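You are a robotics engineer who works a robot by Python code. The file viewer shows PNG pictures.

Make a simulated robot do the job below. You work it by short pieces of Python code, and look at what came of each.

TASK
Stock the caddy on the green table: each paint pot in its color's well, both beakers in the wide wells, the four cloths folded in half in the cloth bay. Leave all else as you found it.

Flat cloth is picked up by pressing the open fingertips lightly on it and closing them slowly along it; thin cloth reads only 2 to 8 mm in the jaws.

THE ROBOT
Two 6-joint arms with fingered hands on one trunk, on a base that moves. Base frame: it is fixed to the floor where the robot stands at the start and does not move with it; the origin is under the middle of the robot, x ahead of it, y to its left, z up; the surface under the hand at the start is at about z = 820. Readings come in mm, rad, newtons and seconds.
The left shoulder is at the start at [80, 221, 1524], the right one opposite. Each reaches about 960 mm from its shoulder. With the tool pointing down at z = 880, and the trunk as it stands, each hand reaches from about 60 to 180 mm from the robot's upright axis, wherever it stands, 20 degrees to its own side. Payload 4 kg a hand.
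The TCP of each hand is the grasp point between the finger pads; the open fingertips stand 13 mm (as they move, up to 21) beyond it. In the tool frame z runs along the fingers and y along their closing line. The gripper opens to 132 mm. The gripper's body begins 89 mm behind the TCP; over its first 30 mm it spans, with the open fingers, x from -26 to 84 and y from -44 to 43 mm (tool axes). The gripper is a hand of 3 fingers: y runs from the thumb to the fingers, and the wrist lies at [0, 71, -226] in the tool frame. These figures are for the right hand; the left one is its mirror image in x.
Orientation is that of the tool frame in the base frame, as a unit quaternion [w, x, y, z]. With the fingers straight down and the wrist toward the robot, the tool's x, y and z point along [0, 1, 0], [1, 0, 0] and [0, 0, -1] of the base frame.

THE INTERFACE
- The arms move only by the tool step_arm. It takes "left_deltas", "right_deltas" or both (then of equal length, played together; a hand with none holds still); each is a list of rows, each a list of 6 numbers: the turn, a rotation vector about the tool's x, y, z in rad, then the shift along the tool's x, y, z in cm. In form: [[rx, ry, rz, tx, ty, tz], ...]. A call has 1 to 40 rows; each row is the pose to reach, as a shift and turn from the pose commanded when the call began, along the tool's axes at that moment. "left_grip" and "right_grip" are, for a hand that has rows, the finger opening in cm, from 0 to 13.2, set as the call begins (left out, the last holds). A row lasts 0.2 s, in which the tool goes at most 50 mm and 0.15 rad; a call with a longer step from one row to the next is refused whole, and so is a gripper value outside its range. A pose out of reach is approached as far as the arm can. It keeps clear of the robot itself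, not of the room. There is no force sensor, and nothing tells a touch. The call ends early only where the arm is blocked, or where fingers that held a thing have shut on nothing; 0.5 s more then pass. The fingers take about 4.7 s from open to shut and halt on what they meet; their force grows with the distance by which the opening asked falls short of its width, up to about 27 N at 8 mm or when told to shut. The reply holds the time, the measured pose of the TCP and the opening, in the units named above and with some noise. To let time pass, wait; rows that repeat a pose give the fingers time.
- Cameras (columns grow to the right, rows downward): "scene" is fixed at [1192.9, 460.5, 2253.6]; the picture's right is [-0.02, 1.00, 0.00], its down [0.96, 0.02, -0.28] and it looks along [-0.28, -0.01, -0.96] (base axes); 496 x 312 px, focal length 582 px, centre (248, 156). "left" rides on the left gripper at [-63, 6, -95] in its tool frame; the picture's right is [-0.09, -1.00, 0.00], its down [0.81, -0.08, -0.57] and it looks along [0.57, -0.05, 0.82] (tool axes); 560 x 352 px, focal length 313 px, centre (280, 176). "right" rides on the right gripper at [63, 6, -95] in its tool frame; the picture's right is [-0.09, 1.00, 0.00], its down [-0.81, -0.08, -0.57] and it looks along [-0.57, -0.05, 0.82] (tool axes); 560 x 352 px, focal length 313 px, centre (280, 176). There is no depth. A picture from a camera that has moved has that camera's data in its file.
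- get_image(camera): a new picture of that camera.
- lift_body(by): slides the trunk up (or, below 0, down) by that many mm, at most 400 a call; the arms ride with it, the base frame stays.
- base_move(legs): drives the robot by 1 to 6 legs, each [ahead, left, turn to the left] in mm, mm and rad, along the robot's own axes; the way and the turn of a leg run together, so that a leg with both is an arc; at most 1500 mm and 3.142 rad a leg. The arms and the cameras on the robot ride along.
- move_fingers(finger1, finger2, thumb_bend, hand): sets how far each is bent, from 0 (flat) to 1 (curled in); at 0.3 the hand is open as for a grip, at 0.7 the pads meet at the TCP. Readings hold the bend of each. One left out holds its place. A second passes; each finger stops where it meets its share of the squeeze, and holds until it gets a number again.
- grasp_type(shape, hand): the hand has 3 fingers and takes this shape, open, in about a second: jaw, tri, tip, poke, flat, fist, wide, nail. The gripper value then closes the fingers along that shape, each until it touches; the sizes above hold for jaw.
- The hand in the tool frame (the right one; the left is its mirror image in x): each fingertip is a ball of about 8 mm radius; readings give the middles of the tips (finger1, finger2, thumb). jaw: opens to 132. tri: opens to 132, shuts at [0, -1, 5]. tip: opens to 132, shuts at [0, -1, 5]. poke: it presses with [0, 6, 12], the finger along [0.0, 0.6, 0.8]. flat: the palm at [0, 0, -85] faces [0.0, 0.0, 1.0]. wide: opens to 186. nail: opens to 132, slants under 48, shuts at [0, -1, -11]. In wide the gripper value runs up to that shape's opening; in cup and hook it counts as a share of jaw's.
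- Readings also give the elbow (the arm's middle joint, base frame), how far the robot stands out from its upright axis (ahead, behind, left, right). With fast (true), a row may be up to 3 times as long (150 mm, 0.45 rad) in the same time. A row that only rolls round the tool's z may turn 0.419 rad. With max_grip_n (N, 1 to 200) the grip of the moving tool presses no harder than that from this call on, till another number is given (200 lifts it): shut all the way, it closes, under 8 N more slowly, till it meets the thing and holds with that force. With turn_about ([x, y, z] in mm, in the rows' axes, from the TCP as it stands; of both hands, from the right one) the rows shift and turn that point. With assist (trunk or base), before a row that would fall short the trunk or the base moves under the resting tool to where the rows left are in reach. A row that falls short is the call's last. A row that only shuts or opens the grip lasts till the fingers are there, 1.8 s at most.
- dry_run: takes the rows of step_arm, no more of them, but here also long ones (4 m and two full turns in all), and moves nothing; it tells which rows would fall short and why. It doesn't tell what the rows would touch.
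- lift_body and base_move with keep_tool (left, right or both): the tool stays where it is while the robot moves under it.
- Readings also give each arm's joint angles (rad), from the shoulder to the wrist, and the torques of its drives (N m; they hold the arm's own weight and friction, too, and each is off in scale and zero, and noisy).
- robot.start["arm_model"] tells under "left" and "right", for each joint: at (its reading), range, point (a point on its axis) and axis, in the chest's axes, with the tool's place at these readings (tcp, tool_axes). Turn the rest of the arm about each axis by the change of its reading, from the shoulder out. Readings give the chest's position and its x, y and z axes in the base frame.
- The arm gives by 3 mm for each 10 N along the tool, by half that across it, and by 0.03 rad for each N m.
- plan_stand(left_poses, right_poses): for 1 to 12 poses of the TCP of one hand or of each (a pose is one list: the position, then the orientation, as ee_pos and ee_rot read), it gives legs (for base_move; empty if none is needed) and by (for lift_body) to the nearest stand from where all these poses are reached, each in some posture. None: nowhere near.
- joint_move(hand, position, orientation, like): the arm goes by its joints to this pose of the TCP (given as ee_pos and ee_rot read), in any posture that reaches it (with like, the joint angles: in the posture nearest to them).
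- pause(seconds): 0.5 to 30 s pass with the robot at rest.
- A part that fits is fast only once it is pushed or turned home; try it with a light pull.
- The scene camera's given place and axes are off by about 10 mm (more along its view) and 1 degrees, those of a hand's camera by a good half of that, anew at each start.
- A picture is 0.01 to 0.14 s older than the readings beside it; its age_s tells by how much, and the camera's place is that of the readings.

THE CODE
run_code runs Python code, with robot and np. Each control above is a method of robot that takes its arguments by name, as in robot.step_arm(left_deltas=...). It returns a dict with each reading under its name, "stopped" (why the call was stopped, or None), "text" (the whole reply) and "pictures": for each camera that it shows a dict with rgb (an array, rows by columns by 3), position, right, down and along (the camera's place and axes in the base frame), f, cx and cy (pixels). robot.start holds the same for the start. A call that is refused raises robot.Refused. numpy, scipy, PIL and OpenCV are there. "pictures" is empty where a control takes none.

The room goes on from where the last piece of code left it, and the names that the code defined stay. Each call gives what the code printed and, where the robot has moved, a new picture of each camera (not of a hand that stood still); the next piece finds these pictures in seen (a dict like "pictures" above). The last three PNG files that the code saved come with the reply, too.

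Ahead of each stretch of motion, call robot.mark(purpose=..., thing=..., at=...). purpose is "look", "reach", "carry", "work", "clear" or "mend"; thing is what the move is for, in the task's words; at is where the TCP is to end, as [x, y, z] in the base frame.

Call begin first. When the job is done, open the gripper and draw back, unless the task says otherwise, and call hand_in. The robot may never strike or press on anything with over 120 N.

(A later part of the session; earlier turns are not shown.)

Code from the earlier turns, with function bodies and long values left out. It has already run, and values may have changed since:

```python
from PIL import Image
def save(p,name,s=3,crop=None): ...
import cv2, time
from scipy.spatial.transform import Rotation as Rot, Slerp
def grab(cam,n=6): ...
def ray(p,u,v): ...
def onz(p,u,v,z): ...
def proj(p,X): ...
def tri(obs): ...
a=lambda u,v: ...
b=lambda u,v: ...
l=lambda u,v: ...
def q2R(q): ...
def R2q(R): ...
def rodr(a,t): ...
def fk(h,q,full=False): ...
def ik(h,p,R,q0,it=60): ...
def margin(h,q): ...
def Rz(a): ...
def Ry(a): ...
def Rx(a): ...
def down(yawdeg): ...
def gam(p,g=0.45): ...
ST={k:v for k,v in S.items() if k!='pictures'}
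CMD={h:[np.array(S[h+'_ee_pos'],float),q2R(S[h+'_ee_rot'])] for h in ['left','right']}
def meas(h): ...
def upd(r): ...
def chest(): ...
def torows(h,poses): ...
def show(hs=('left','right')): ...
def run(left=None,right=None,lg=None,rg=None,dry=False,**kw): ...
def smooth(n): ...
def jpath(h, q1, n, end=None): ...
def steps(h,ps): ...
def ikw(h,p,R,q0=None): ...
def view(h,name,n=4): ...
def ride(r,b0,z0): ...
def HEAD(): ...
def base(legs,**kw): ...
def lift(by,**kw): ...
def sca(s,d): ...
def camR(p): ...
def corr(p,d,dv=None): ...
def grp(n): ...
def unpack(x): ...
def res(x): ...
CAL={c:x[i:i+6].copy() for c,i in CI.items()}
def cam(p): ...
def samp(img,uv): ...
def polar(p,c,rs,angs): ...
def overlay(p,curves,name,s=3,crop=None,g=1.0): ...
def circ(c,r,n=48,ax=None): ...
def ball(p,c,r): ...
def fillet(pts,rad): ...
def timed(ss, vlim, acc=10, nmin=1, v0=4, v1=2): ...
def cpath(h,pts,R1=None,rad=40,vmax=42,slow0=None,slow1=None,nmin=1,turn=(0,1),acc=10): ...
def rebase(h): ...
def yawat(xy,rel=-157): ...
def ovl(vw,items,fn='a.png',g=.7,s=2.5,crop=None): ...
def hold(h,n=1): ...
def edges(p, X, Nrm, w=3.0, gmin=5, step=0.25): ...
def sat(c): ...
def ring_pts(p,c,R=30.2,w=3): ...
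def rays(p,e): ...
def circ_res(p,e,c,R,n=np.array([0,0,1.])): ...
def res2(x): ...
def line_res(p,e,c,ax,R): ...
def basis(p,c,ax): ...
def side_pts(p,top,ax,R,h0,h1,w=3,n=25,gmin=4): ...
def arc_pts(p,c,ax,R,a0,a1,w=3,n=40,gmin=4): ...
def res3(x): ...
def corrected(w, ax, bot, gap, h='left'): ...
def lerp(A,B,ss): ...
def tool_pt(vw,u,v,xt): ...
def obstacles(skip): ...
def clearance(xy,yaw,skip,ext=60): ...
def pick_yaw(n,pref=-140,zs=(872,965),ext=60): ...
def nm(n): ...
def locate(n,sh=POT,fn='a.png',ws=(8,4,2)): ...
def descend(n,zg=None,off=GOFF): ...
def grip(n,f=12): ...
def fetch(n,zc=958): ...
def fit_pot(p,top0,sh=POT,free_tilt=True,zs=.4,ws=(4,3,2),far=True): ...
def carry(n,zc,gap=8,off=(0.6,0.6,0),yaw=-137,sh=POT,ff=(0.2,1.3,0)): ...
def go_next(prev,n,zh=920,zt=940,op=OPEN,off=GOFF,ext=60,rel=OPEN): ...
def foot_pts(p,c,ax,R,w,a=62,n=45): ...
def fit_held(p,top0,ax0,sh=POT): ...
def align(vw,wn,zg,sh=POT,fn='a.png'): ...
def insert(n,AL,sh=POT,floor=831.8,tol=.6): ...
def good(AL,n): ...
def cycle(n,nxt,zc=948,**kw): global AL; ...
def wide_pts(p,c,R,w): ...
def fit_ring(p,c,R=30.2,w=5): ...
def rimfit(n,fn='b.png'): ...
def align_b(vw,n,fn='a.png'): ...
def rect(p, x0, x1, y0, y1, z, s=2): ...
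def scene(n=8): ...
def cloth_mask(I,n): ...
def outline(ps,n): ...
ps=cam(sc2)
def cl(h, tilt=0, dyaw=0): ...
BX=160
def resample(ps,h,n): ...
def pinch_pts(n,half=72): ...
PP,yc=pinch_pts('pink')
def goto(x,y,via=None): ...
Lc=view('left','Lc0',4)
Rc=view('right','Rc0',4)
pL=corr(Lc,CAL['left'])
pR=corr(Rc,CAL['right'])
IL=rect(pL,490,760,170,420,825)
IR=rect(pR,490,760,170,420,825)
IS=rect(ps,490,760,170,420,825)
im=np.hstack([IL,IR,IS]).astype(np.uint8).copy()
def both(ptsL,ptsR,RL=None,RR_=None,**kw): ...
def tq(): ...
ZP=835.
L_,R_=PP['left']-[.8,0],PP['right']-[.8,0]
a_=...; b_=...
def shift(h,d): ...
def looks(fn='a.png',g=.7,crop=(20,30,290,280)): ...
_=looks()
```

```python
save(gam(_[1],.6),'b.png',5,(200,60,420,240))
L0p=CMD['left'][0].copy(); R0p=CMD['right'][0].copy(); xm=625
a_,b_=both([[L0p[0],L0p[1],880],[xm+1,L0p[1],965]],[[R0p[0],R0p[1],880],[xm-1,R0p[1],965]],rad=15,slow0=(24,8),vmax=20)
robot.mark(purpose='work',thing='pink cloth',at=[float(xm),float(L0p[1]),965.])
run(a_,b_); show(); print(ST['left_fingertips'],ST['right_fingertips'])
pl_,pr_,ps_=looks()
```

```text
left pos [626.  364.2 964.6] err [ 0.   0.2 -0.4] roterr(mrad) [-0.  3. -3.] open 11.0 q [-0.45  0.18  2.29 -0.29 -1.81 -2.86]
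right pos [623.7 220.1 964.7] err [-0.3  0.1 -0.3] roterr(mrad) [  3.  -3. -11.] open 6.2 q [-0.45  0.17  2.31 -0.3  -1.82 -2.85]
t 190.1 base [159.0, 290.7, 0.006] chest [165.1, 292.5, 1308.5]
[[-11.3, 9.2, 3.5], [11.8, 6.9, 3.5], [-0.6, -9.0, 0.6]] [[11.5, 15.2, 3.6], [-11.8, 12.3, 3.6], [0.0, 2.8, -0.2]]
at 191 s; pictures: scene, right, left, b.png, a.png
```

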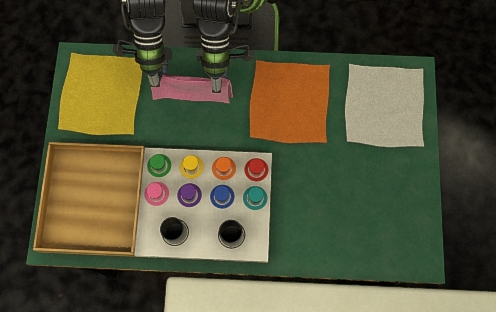

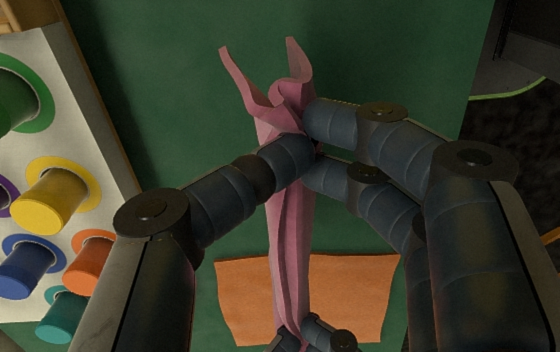

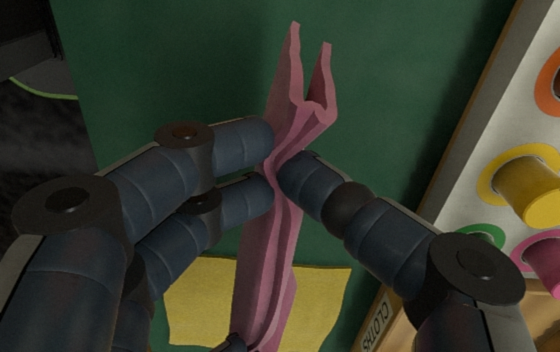

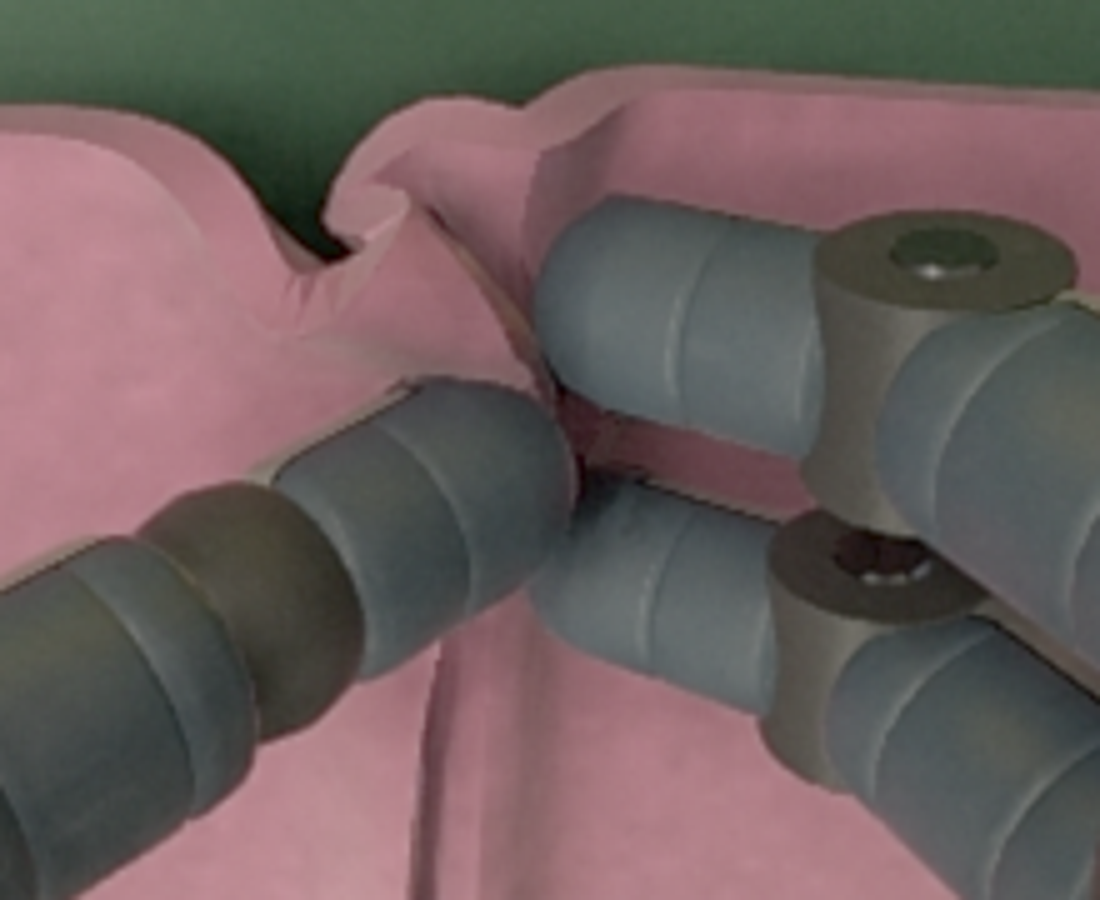

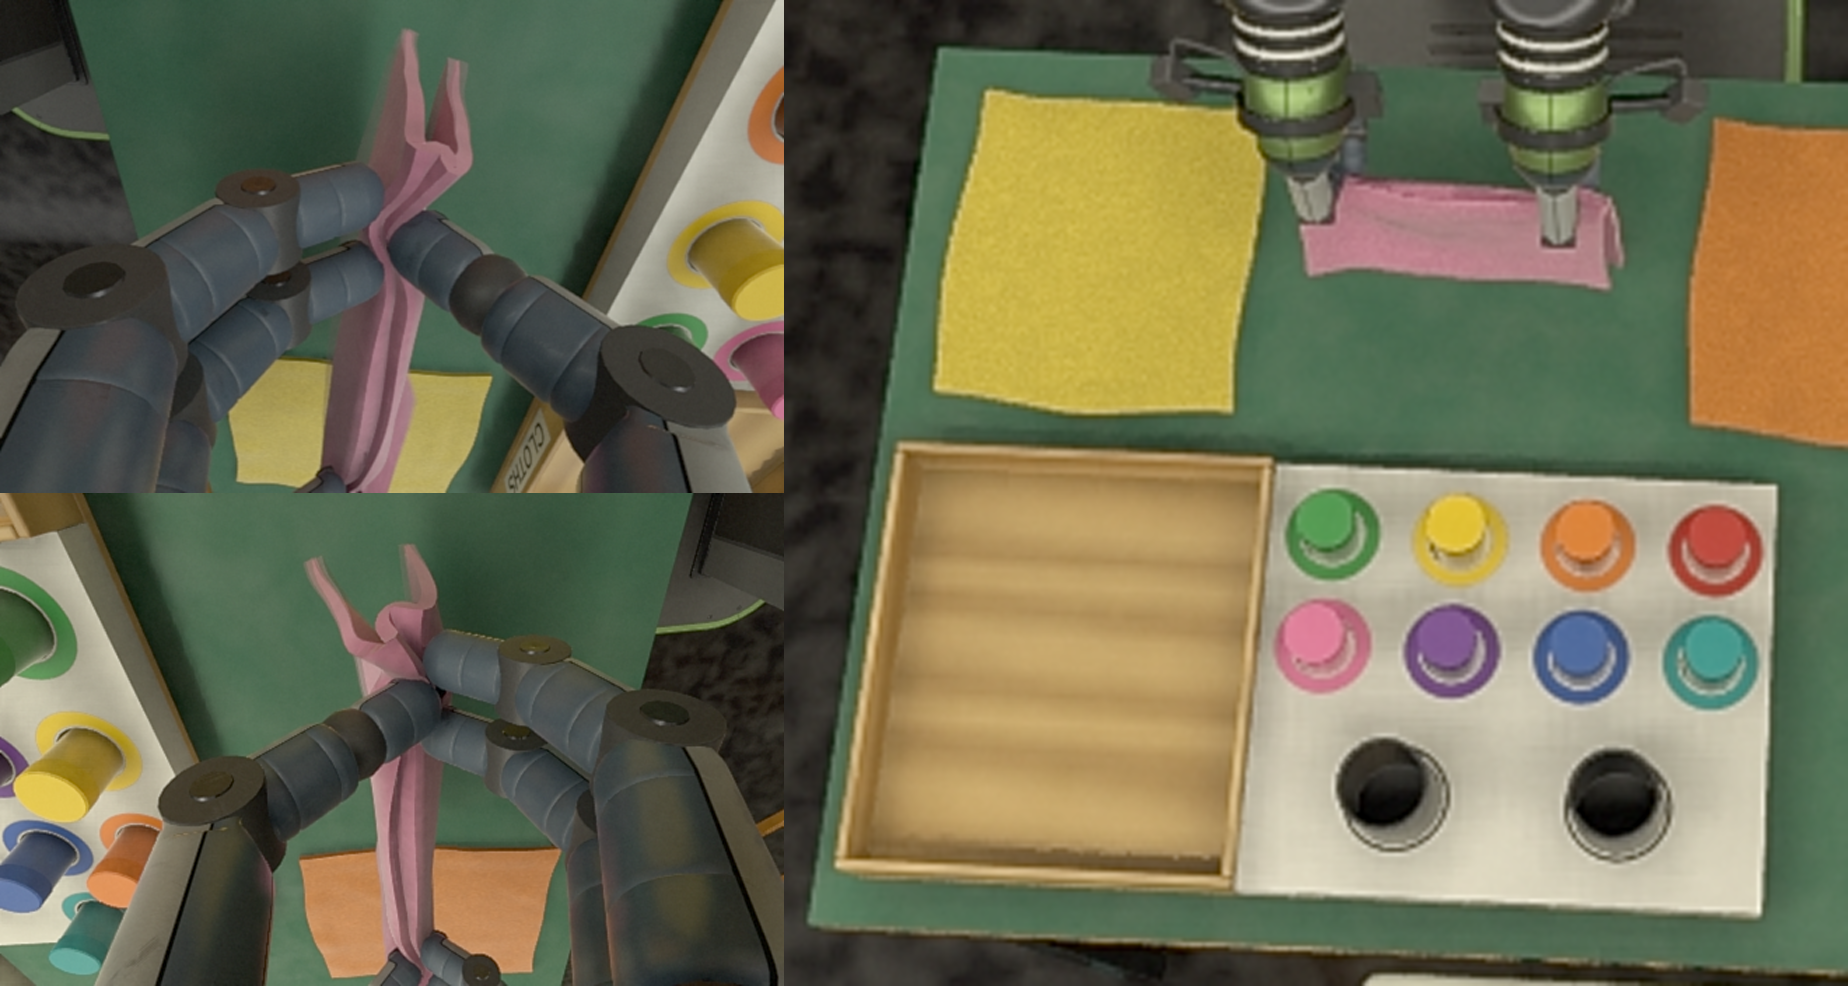

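```python
def ony(p,u,v,y):
    d=ray(p,u,v); return p['position']+d*(y-p['position'][1])/d[1]
def rayinfo(p,u,v,zs=(850,860,870)): return [onz(p,u,v,z).round() for z in zs]
print('L near flap',rayinfo(pl_,408/1.4,31/1.4)); print('L far flap',rayinfo(pl_,455/1.4,61/1.4))
print('R far flap',rayinfo(pr_,313/1.4,(559-493)/1.4)); print('R near flap',rayinfo(pr_,410/1.4,(545-493)/1.4))
k=986/250
print('scene far flap corners',[tri([(ps_,20+(1610-784)/k,30+289/k),(pl_,455/1.4,61/1.4)]),tri([(ps_,20+(1309-784)/k,30+274/k),(pr_,313/1.4,66/1.4)]),tri([(ps_,20+(1622-784)/k,30+265/k),(pl_,408/1.4,31/1.4)])])
robot.mark(purpose='carry',thing='pink cloth',at=[925.,128.,850.])
goto(BX,54.5); show(); print(ST['left_fingertips'],ST['right_fingertips'])
pl_,pr_,ps_=looks()
```

```text
L near flap [array([633., 393., 850.]), array([632., 394., 860.]), array([632., 396., 870.])]
L far flap [array([654., 383., 850.]), array([653., 385., 860.]), array([651., 387., 870.])]
R far flap [array([661., 203., 850.]), array([659., 201., 860.]), array([657., 199., 870.])]
R near flap [array([615., 201., 850.]), array([615., 199., 860.]), array([615., 197., 870.])]
scene far flap corners [(array([651.91, 386.73, 866.56]), [np.float64(0.16135358162479443), np.float64(0.8123000646393509)]), (array([654.57, 195.1 , 883.65]), [np.float64(0.29918584983390173), np.float64(1.476900559699713)]), (array([632.34, 394.08, 859.43]), [np.float64(0.0831954826784682), np.float64(0.4257781734520341)])]
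left pos [626.9 138.4 964.8] err [ 0.53 -3.9  -0.3 ] roterr(mrad) [ 1.  1. -2.] open 10.8 q [-0.45  0.18  2.29 -0.29 -1.81 -2.86]
right pos [625.5  -5.4 964.6] err [ 0.49 -3.69 -0.5 ] roterr(mrad) [  4.  -1. -12.] open 6.2 q [-0.45  0.17  2.31 -0.3  -1.82 -2.85]
t 193.3 base [159.7, 66.9, 0.006] chest [166.5, 64.7, 1308.6]
[[-11.3, 9.2, 3.5], [11.8, 6.9, 3.5], [-0.6, -9.0, 0.6]] [[11.5, 15.2, 3.6], [-11.8, 12.3, 3.6], [0.0, 2.8, -0.2]]
at 193 s; pictures: scene, right, left, a.png
```

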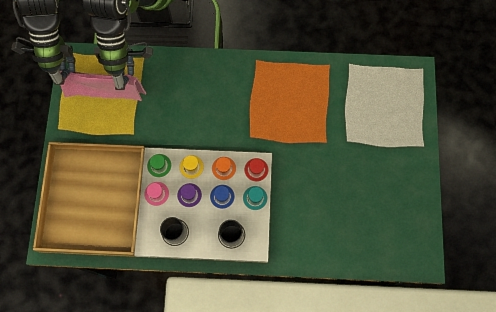

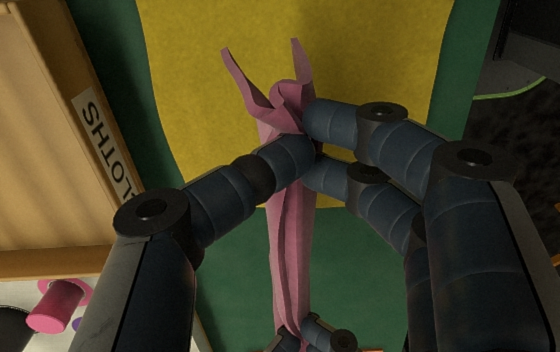

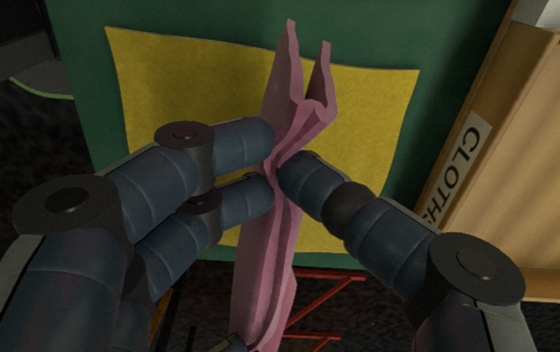

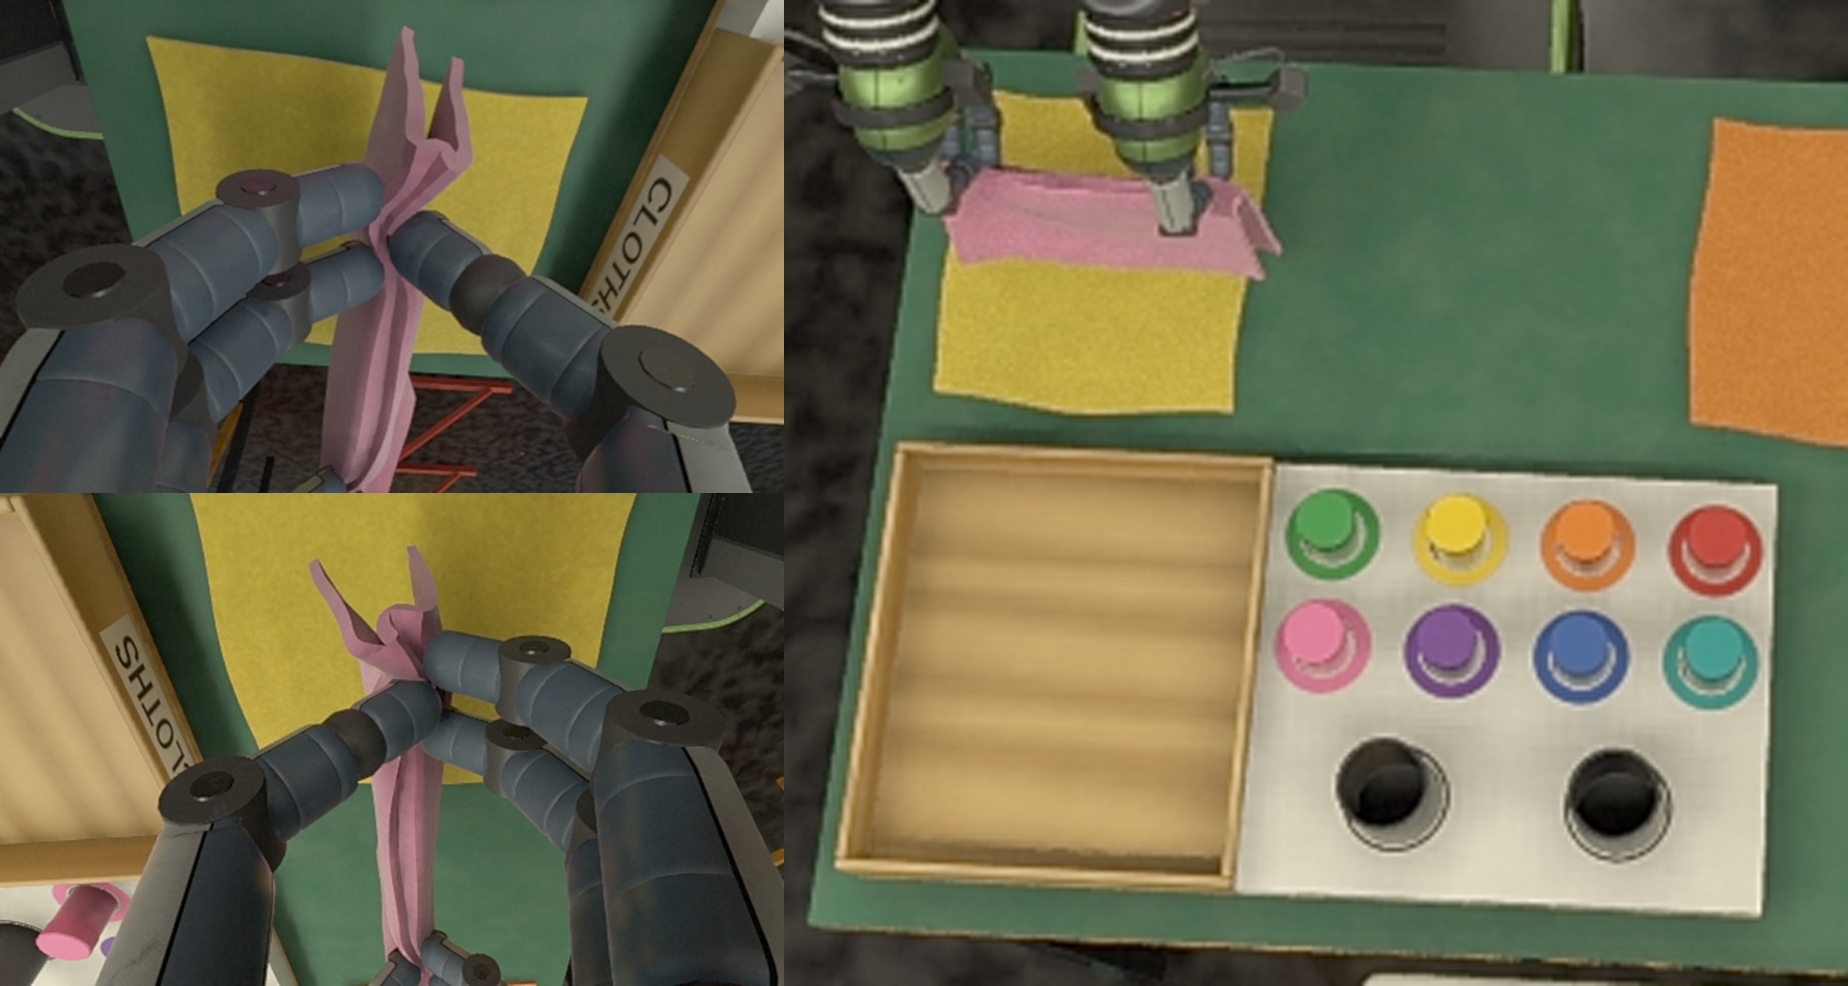

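```python
def duo(pts,tilt,yL,yR,dx=(0,0),**kw):
    # the same x-z path for both hands; y drifts evenly to its end value over the first leg
    a_=[[x+dx[0],yL,z] for x,z in pts]; b_=[[x+dx[1],yR,z] for x,z in pts]
    return both(a_,b_,cl('left',tilt),cl('right',tilt),**kw)
rebase('left'); rebase('right'); YL,YR=127.5,-16.5
def duo2(pts,tilt,yL,yR,dx=(0,0),ydone=.6,**kw):
    # one path for the mid point, so that the hands keep their distance
    sL,sR=CMD['left'][0].copy(),CMD['right'][0].copy(); m0=(sL+sR)/2; keep=[m0.copy(),CMD['left'][1]]
    CMD['mid']=keep; ym=(yL+yR)/2; xs=np.array([p[0] for p in pts],float)
    d=np.r_[0,np.cumsum(np.linalg.norm(np.diff(np.vstack([m0[[0,2]],pts]),axis=0),axis=1))]; f=np.clip(d[1:]/(d[-1]*ydone),0,1)
    path=cpath('mid',[[x,m0[1]+(ym-m0[1])*k,z] for (x,z),k in zip(pts,f)],cl('left',tilt),**kw); del CMD['mid']
    n=len(path); a_=[];b_=[]; dR0=CMD['right'][1]@CMD['left'][1].T; rv=Rot.from_matrix(dR0).as_rotvec()
    for i,(p,R) in enumerate(path):
        s=(i+1)/n; oL=(sL-m0)*(1-s)+np.array([dx[0],yL-ym,0])*s; oR=(sR-m0)*(1-s)+np.array([dx[1],yR-ym,0])*s
        a_.append((p+oL,R)); b_.append((p+oR,Rot.from_rotvec(rv*(1-s)).as_matrix()@R))
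    return a_,b_
a_,b_=duo2([(700,992),(990,992),(990,946)],13,YL,YR,rad=[(40,40),(45,30)],vmax=30,acc=6,slow1=(15,8),turn=(0,.45))
print(len(a_)); r=run(a_,b_,dry=True)
if 'every row' in r['text']:
    robot.mark(purpose='carry',thing='pink cloth',at=[905.,YL,852.])
    run(a_,b_); show(); print(ST['left_fingertips'],ST['right_fingertips'])
    pl_,pr_,ps_=looks()
```

```text
19
every row is in reach
left fingertips at the last pose, as now bent (base frame): [[982.0, 139.0, 941.0], [984.0, 115.0, 940.0], [999.0, 127.0, 947.0]]
right fingertips at the last pose, as now bent (base frame): [[976.0, -32.0, 940.0], [980.0, -8.0, 941.0], [988.0, -20.0, 947.0]]
left pos [990.2 126.9 945.5] err [ 0.2 -0.6 -0.5] roterr(mrad) [ 3.  0. -1.] open 10.6 q [-0.26  0.85  1.02 -0.24 -0.97 -2.85]
right pos [990.6 -18.7 946.9] err [ 0.6 -2.2  0.9] roterr(mrad) [  4.  -6. -10.] open 5.9 q [-0.21  0.81  1.09 -0.22 -0.99 -2.88]
t 198.0 base [159.7, 66.9, 0.006] chest [169.3, 65.8, 1308.6]
[[-11.3, 9.2, 3.5], [11.9, 7.2, 2.7], [0.3, -9.7, 0.7]] [[11.5, 15.2, 3.6], [-11.8, 12.3, 3.6], [0.0, 2.8, -0.2]]
at 198 s; pictures: scene, right, left, a.png
```

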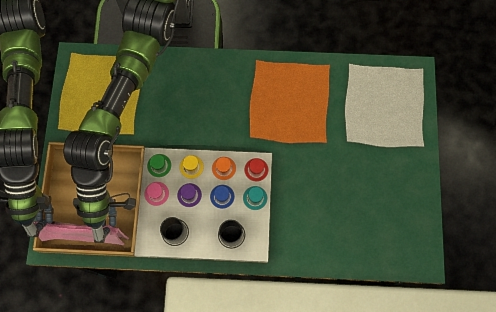

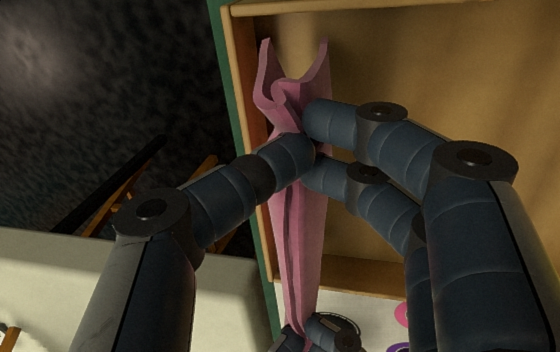

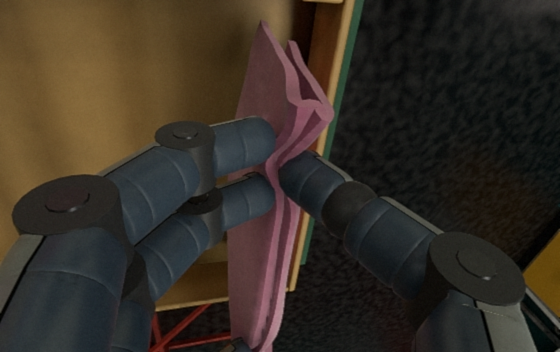

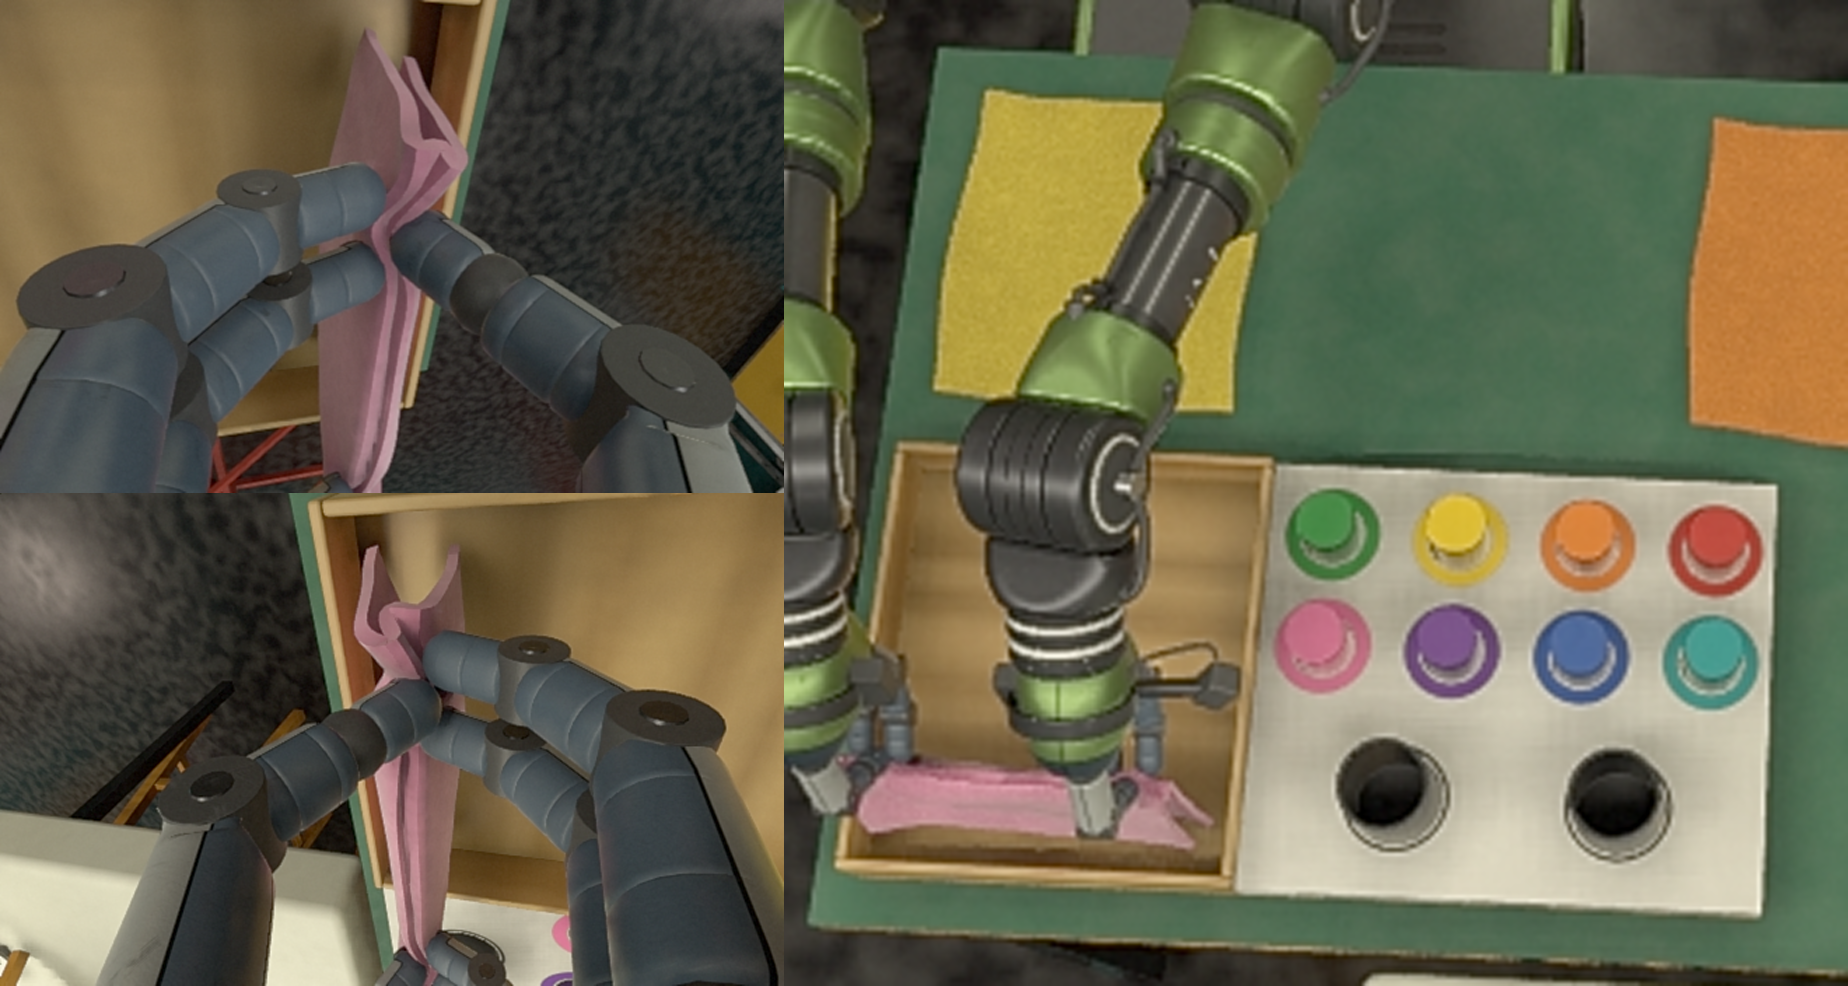

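```python
print('L near',rayinfo(pl_,369/1.4,30/1.4,(835,840,850)),'L far',rayinfo(pl_,409/1.4,58/1.4,(840,850)))
print('R near',rayinfo(pr_,456/1.4,53/1.4,(840,850)),'R far',rayinfo(pr_,374/1.4,54/1.4,(850,860)))
print(tri([(ps_,20+(1214-784)/k,30+822/k),(pl_,369/1.4,30/1.4)]),tri([(ps_,20+(1194-784)/k,30+847/k),(pl_,409/1.4,58/1.4)]))
a_,b_=duo2([(988,936),(975,927),(960,915),(938,892),(920,868),(911,852)],30,YL,YR+1.5,rad=8,vmax=11,acc=4,turn=(0,.9))
print(len(a_),steps('left',a_))
robot.mark(purpose='work',thing='pink cloth',at=[911.,YL,852.])
run(a_,b_); show(); tq()
pl_,pr_,ps_=looks()
```

```text
L near [array([1006.,  155.,  835.]), array([1005.,  156.,  840.]), array([1003.,  158.,  850.])] L far [array([1023.,  146.,  840.]), array([1020.,  148.,  850.])]
R near [array([986., -38., 840.]), array([985., -40., 850.])] R far [array([1020.,  -42.,  850.]), array([1017.,  -44.,  860.])]
(array([1003.34,  158.13,  850.02]), [np.float64(0.20436465644792434), np.float64(1.0253060456278547)]) (array([1019.36,  148.67,  852.96]), [np.float64(0.10025087694989007), np.float64(0.4693204472733865)])
13 (np.float64(10.832071528938556), np.float64(0.04277511382545409))
left pos [910.5 127.2 851.9] err [-0.5 -0.3 -0.1] roterr(mrad) [ 2.  3. -7.] open 10.1 q [-0.32  0.38  1.41 -0.49 -0.65 -2.63]
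right pos [911.3 -16.6 853.5] err [ 0.3 -1.6  1.5] roterr(mrad) [ 1. -1. -9.] open 5.7 q [-0.27  0.36  1.45 -0.45 -0.65 -2.67]
t 201.3 base [159.7, 66.9, 0.006] chest [167.5, 65.8, 1308.7]
tq L 17.21 8.93 0.69 R 11.92 8.26 0.6
at 201 s; pictures: scene, right, left, a.png
```

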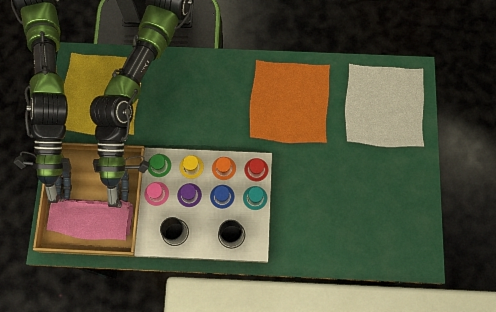

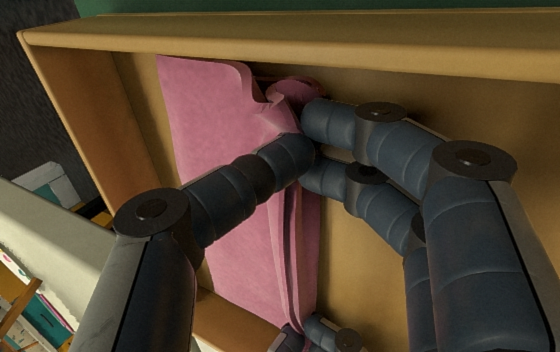

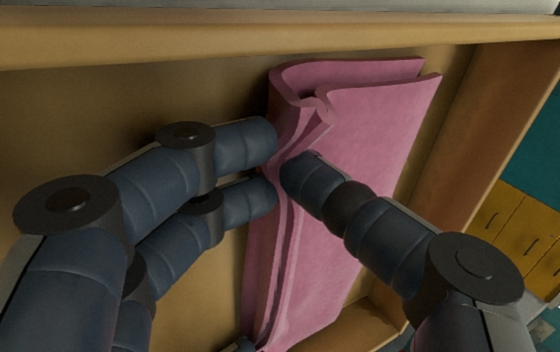

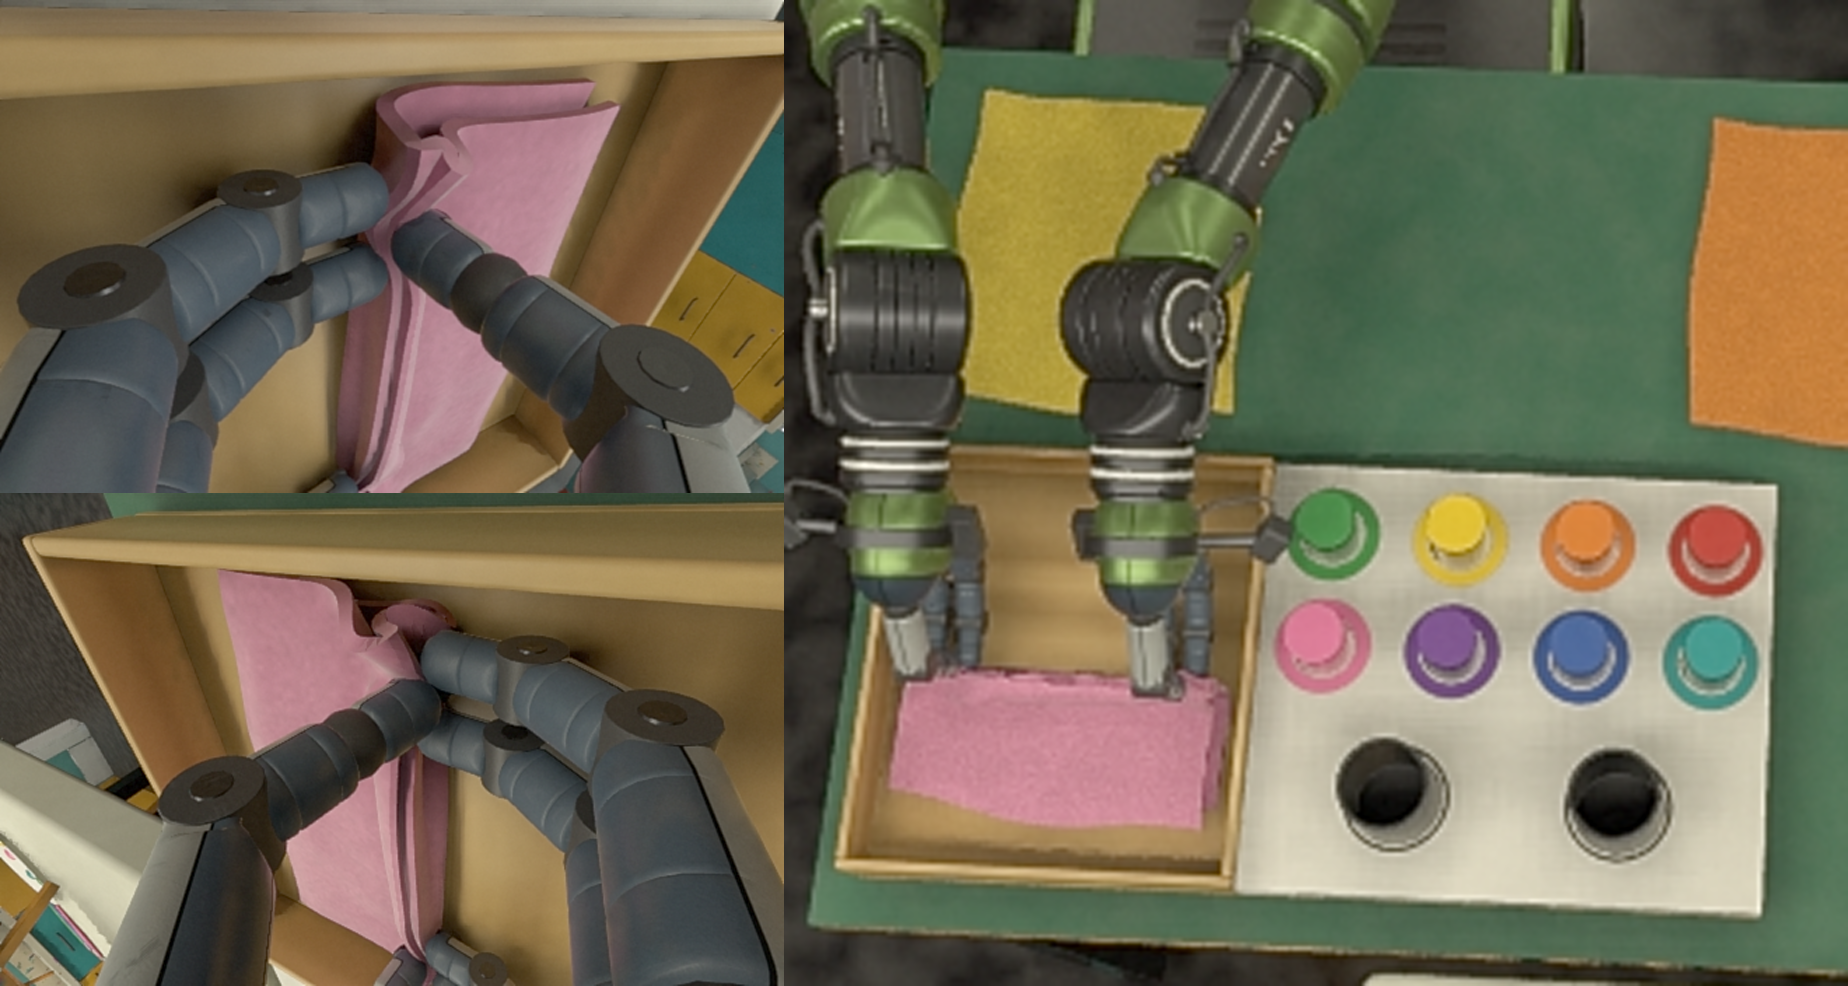

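```python
def unfold_release(back=8,op=34):
    robot.mark(purpose='work',thing='cloth',at=[float(v) for v in CMD['left'][0]+[-back,0,0]])
    run([shift('left',[-back*f,0,0]) for f in (.55,1)],[shift('right',[-back*f,0,0]) for f in (.55,1)])
    robot.mark(purpose='clear',thing='cloth',at=[float(v) for v in CMD['left'][0]+[-35,0,70]])
    run([shift('left',[-1*f,0,4*f]) for f in (.2,.5,.8,1,1)],[shift('right',[-1*f,0,4*f]) for f in (.2,.5,.8,1,1)],lg=op,rg=op)
    print(ST['left_opening'],ST['right_opening'])
unfold_release()
pl_,pr_,ps_=looks('b.png')
x0=CMD['left'][0][0]
a_,b_=duo2([(x0-22,900),(x0-70,935)],22,YL,YR+1.5,rad=15,vmax=22,slow0=(20,9),turn=(.3,1))
run(a_,b_); show()
pl_,pr_,ps_=looks()
```

```text
35.9 34.1
left pos [831.8 127.6 934.3] err [-0.2  0.1 -0.7] roterr(mrad) [-3.  1. -5.] open 33.7 q [-0.36  0.33  1.81 -0.34 -1.11 -2.82]
right pos [831.7 -16.4 935. ] err [-0.3 -1.4  0. ] roterr(mrad) [ 0. -4. -9.] open 34.1 q [-0.3   0.3   1.85 -0.32 -1.11 -2.84]
t 206.6 base [159.7, 66.9, 0.006] chest [167.3, 65.8, 1308.6]
at 207 s; pictures: scene, right, left, b.png, a.png
```

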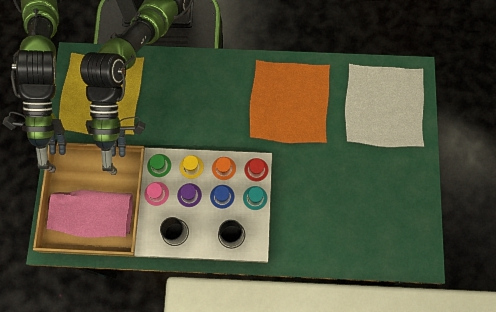

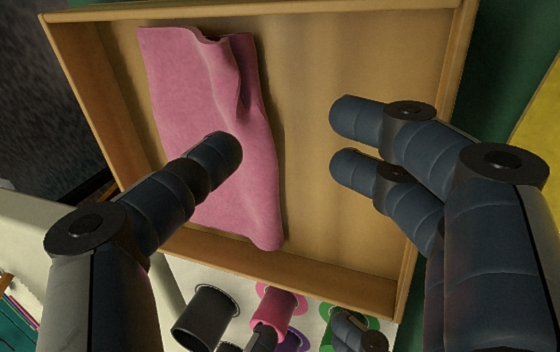

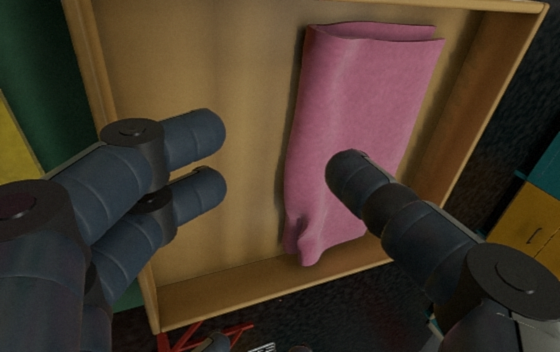

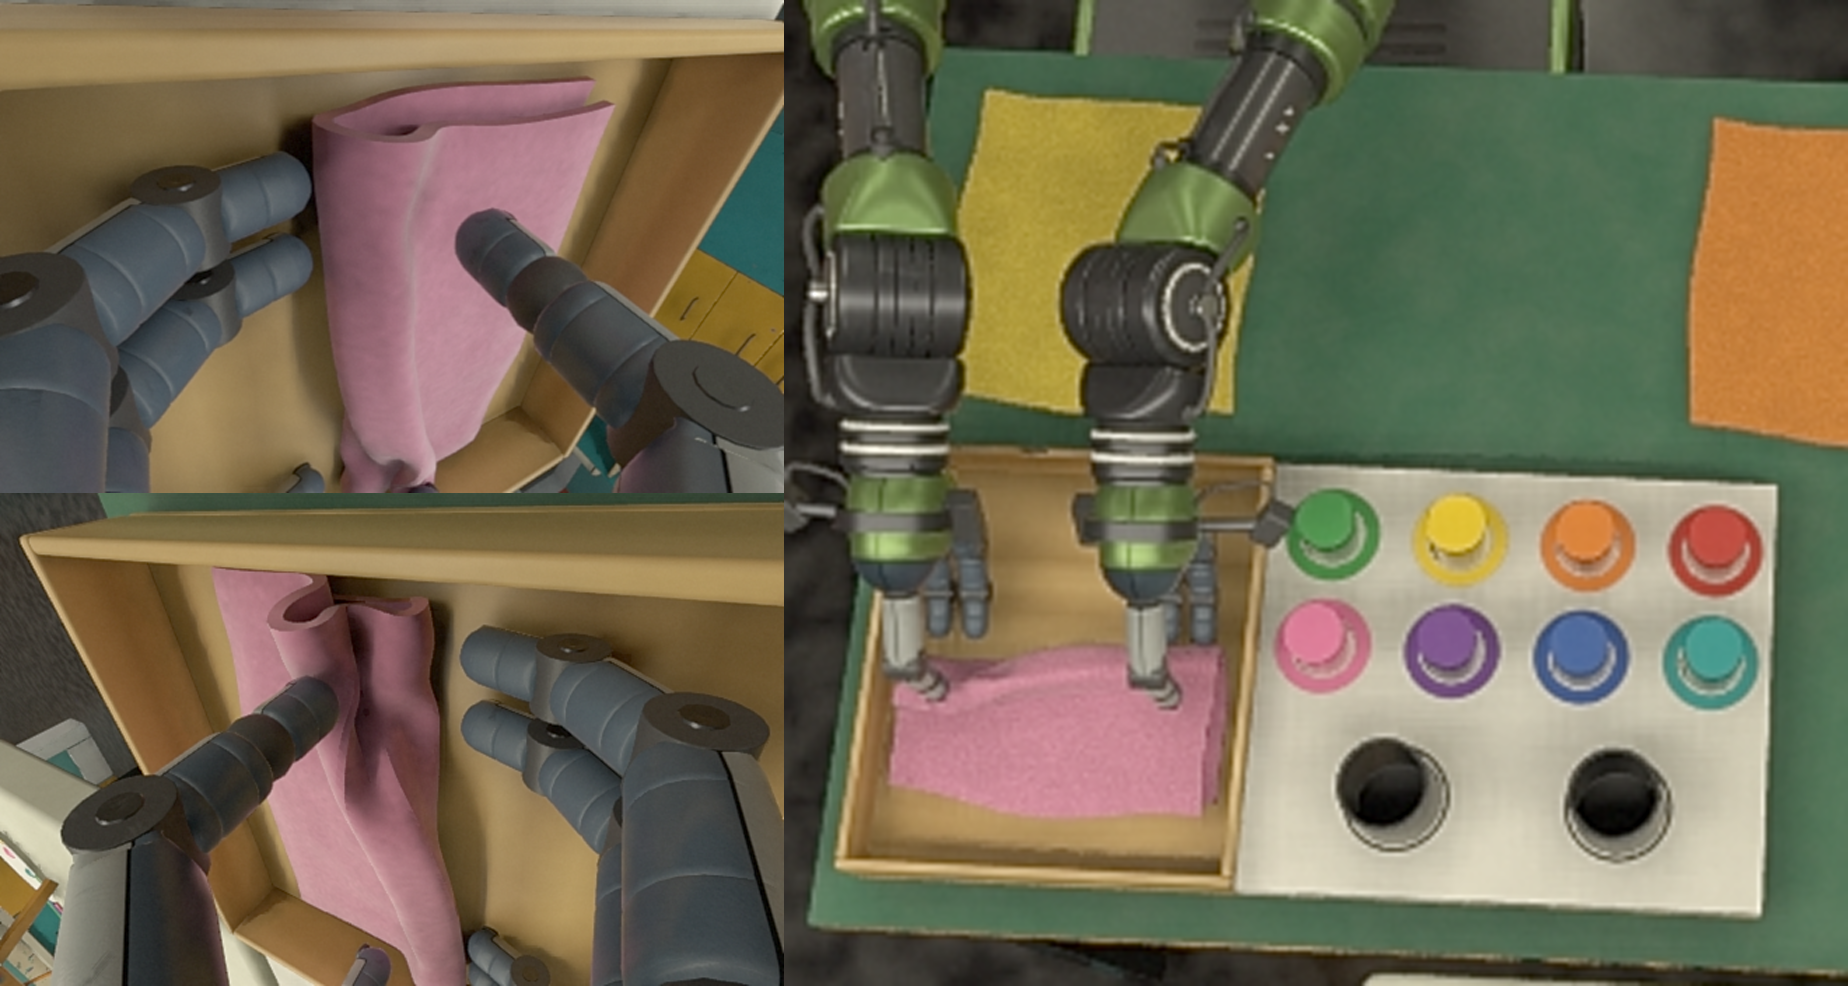

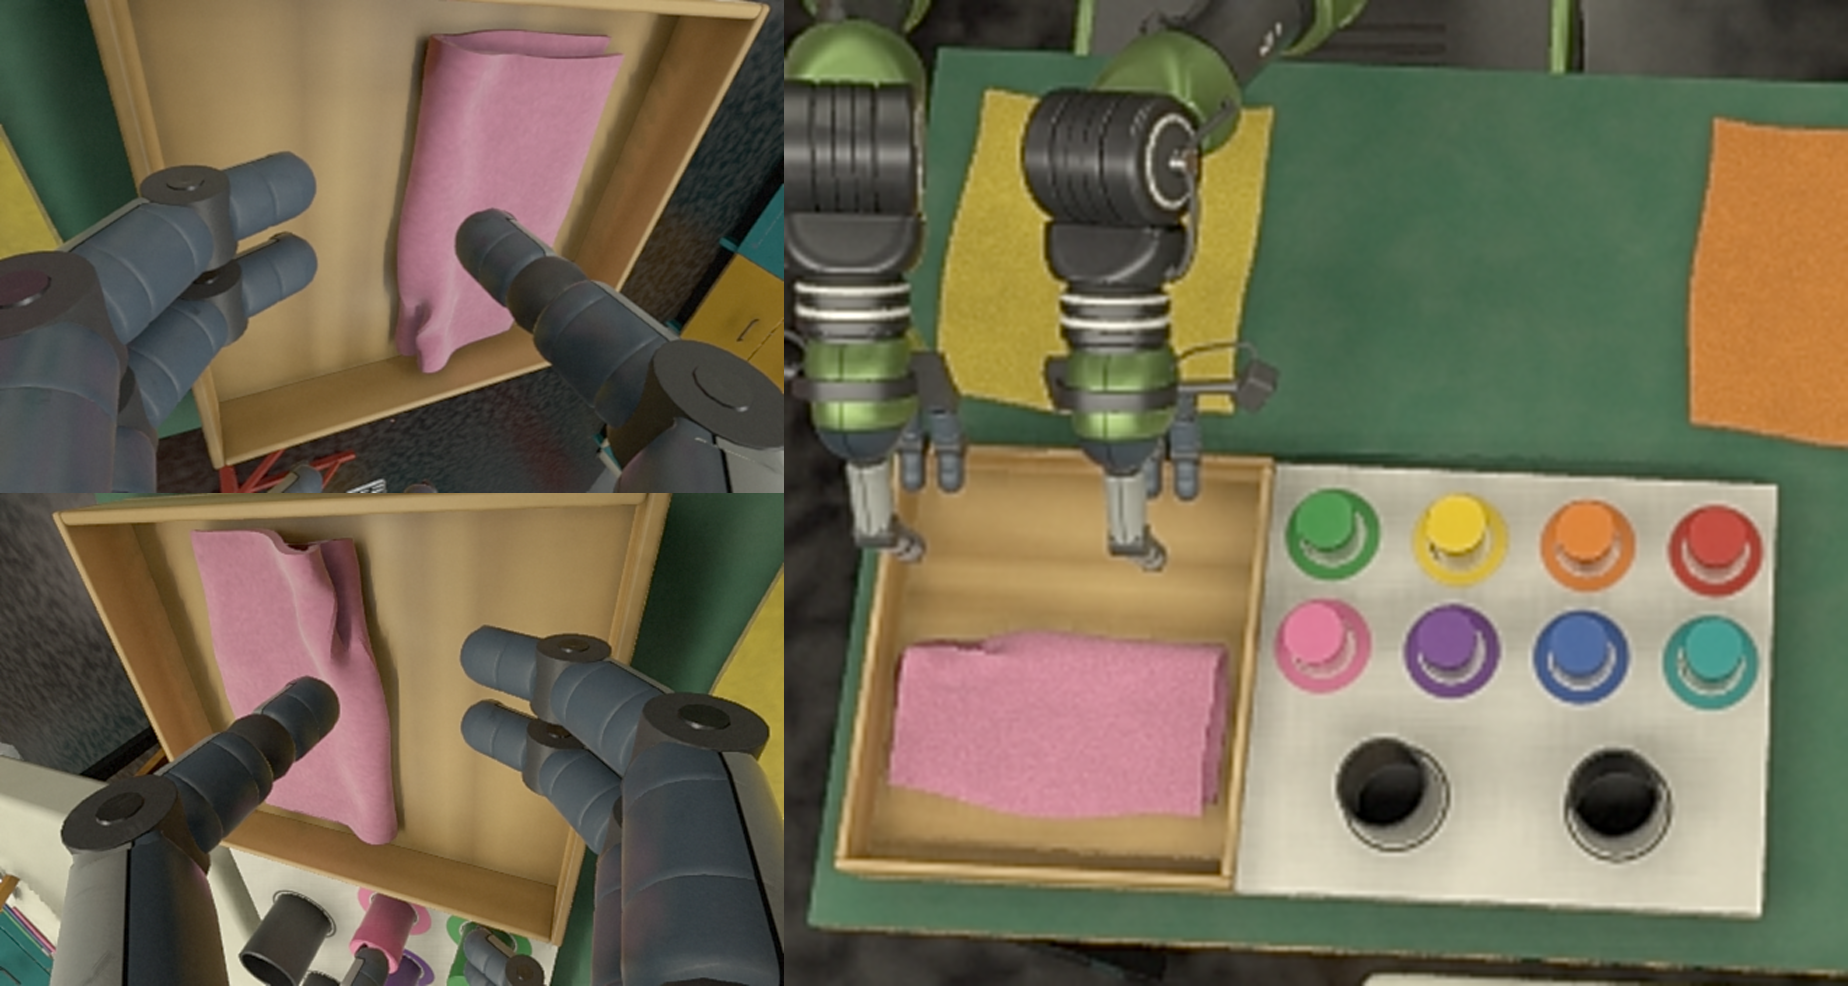

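```python
def topview(ps_list,z,fn,box=(770,1050,-70,190),s=2,g=.7):
    ims=[]
    for p in ps_list:
        I=(255*(np.clip(rect(p,*box,z,s),0,255)/255)**g).astype(np.uint8).copy()
        for xx in range(780,1050,20): cv2.line(I,(0,int((xx-box[0])*s)),(12 if xx%100 else 40,int((xx-box[0])*s)),(255,255,255),1)
        for yy in range(-60,190,20): cv2.line(I,(int((yy-box[2])*s),0),(int((yy-box[2])*s),12 if yy%100 else 40),(255,255,255),1)
        ims.append(I)
    Image.fromarray(np.hstack(ims)).save(fn)
topview([pl_,pr_,ps_],837,'a.png')
save(gam(pr_,.6),'b.png',6,(120,10,300,160)); save(gam(pl_,.6),'c.png',6,(250,170,400,290))
```

```text
at 207 s; pictures: a.png, b.png, c.png
```

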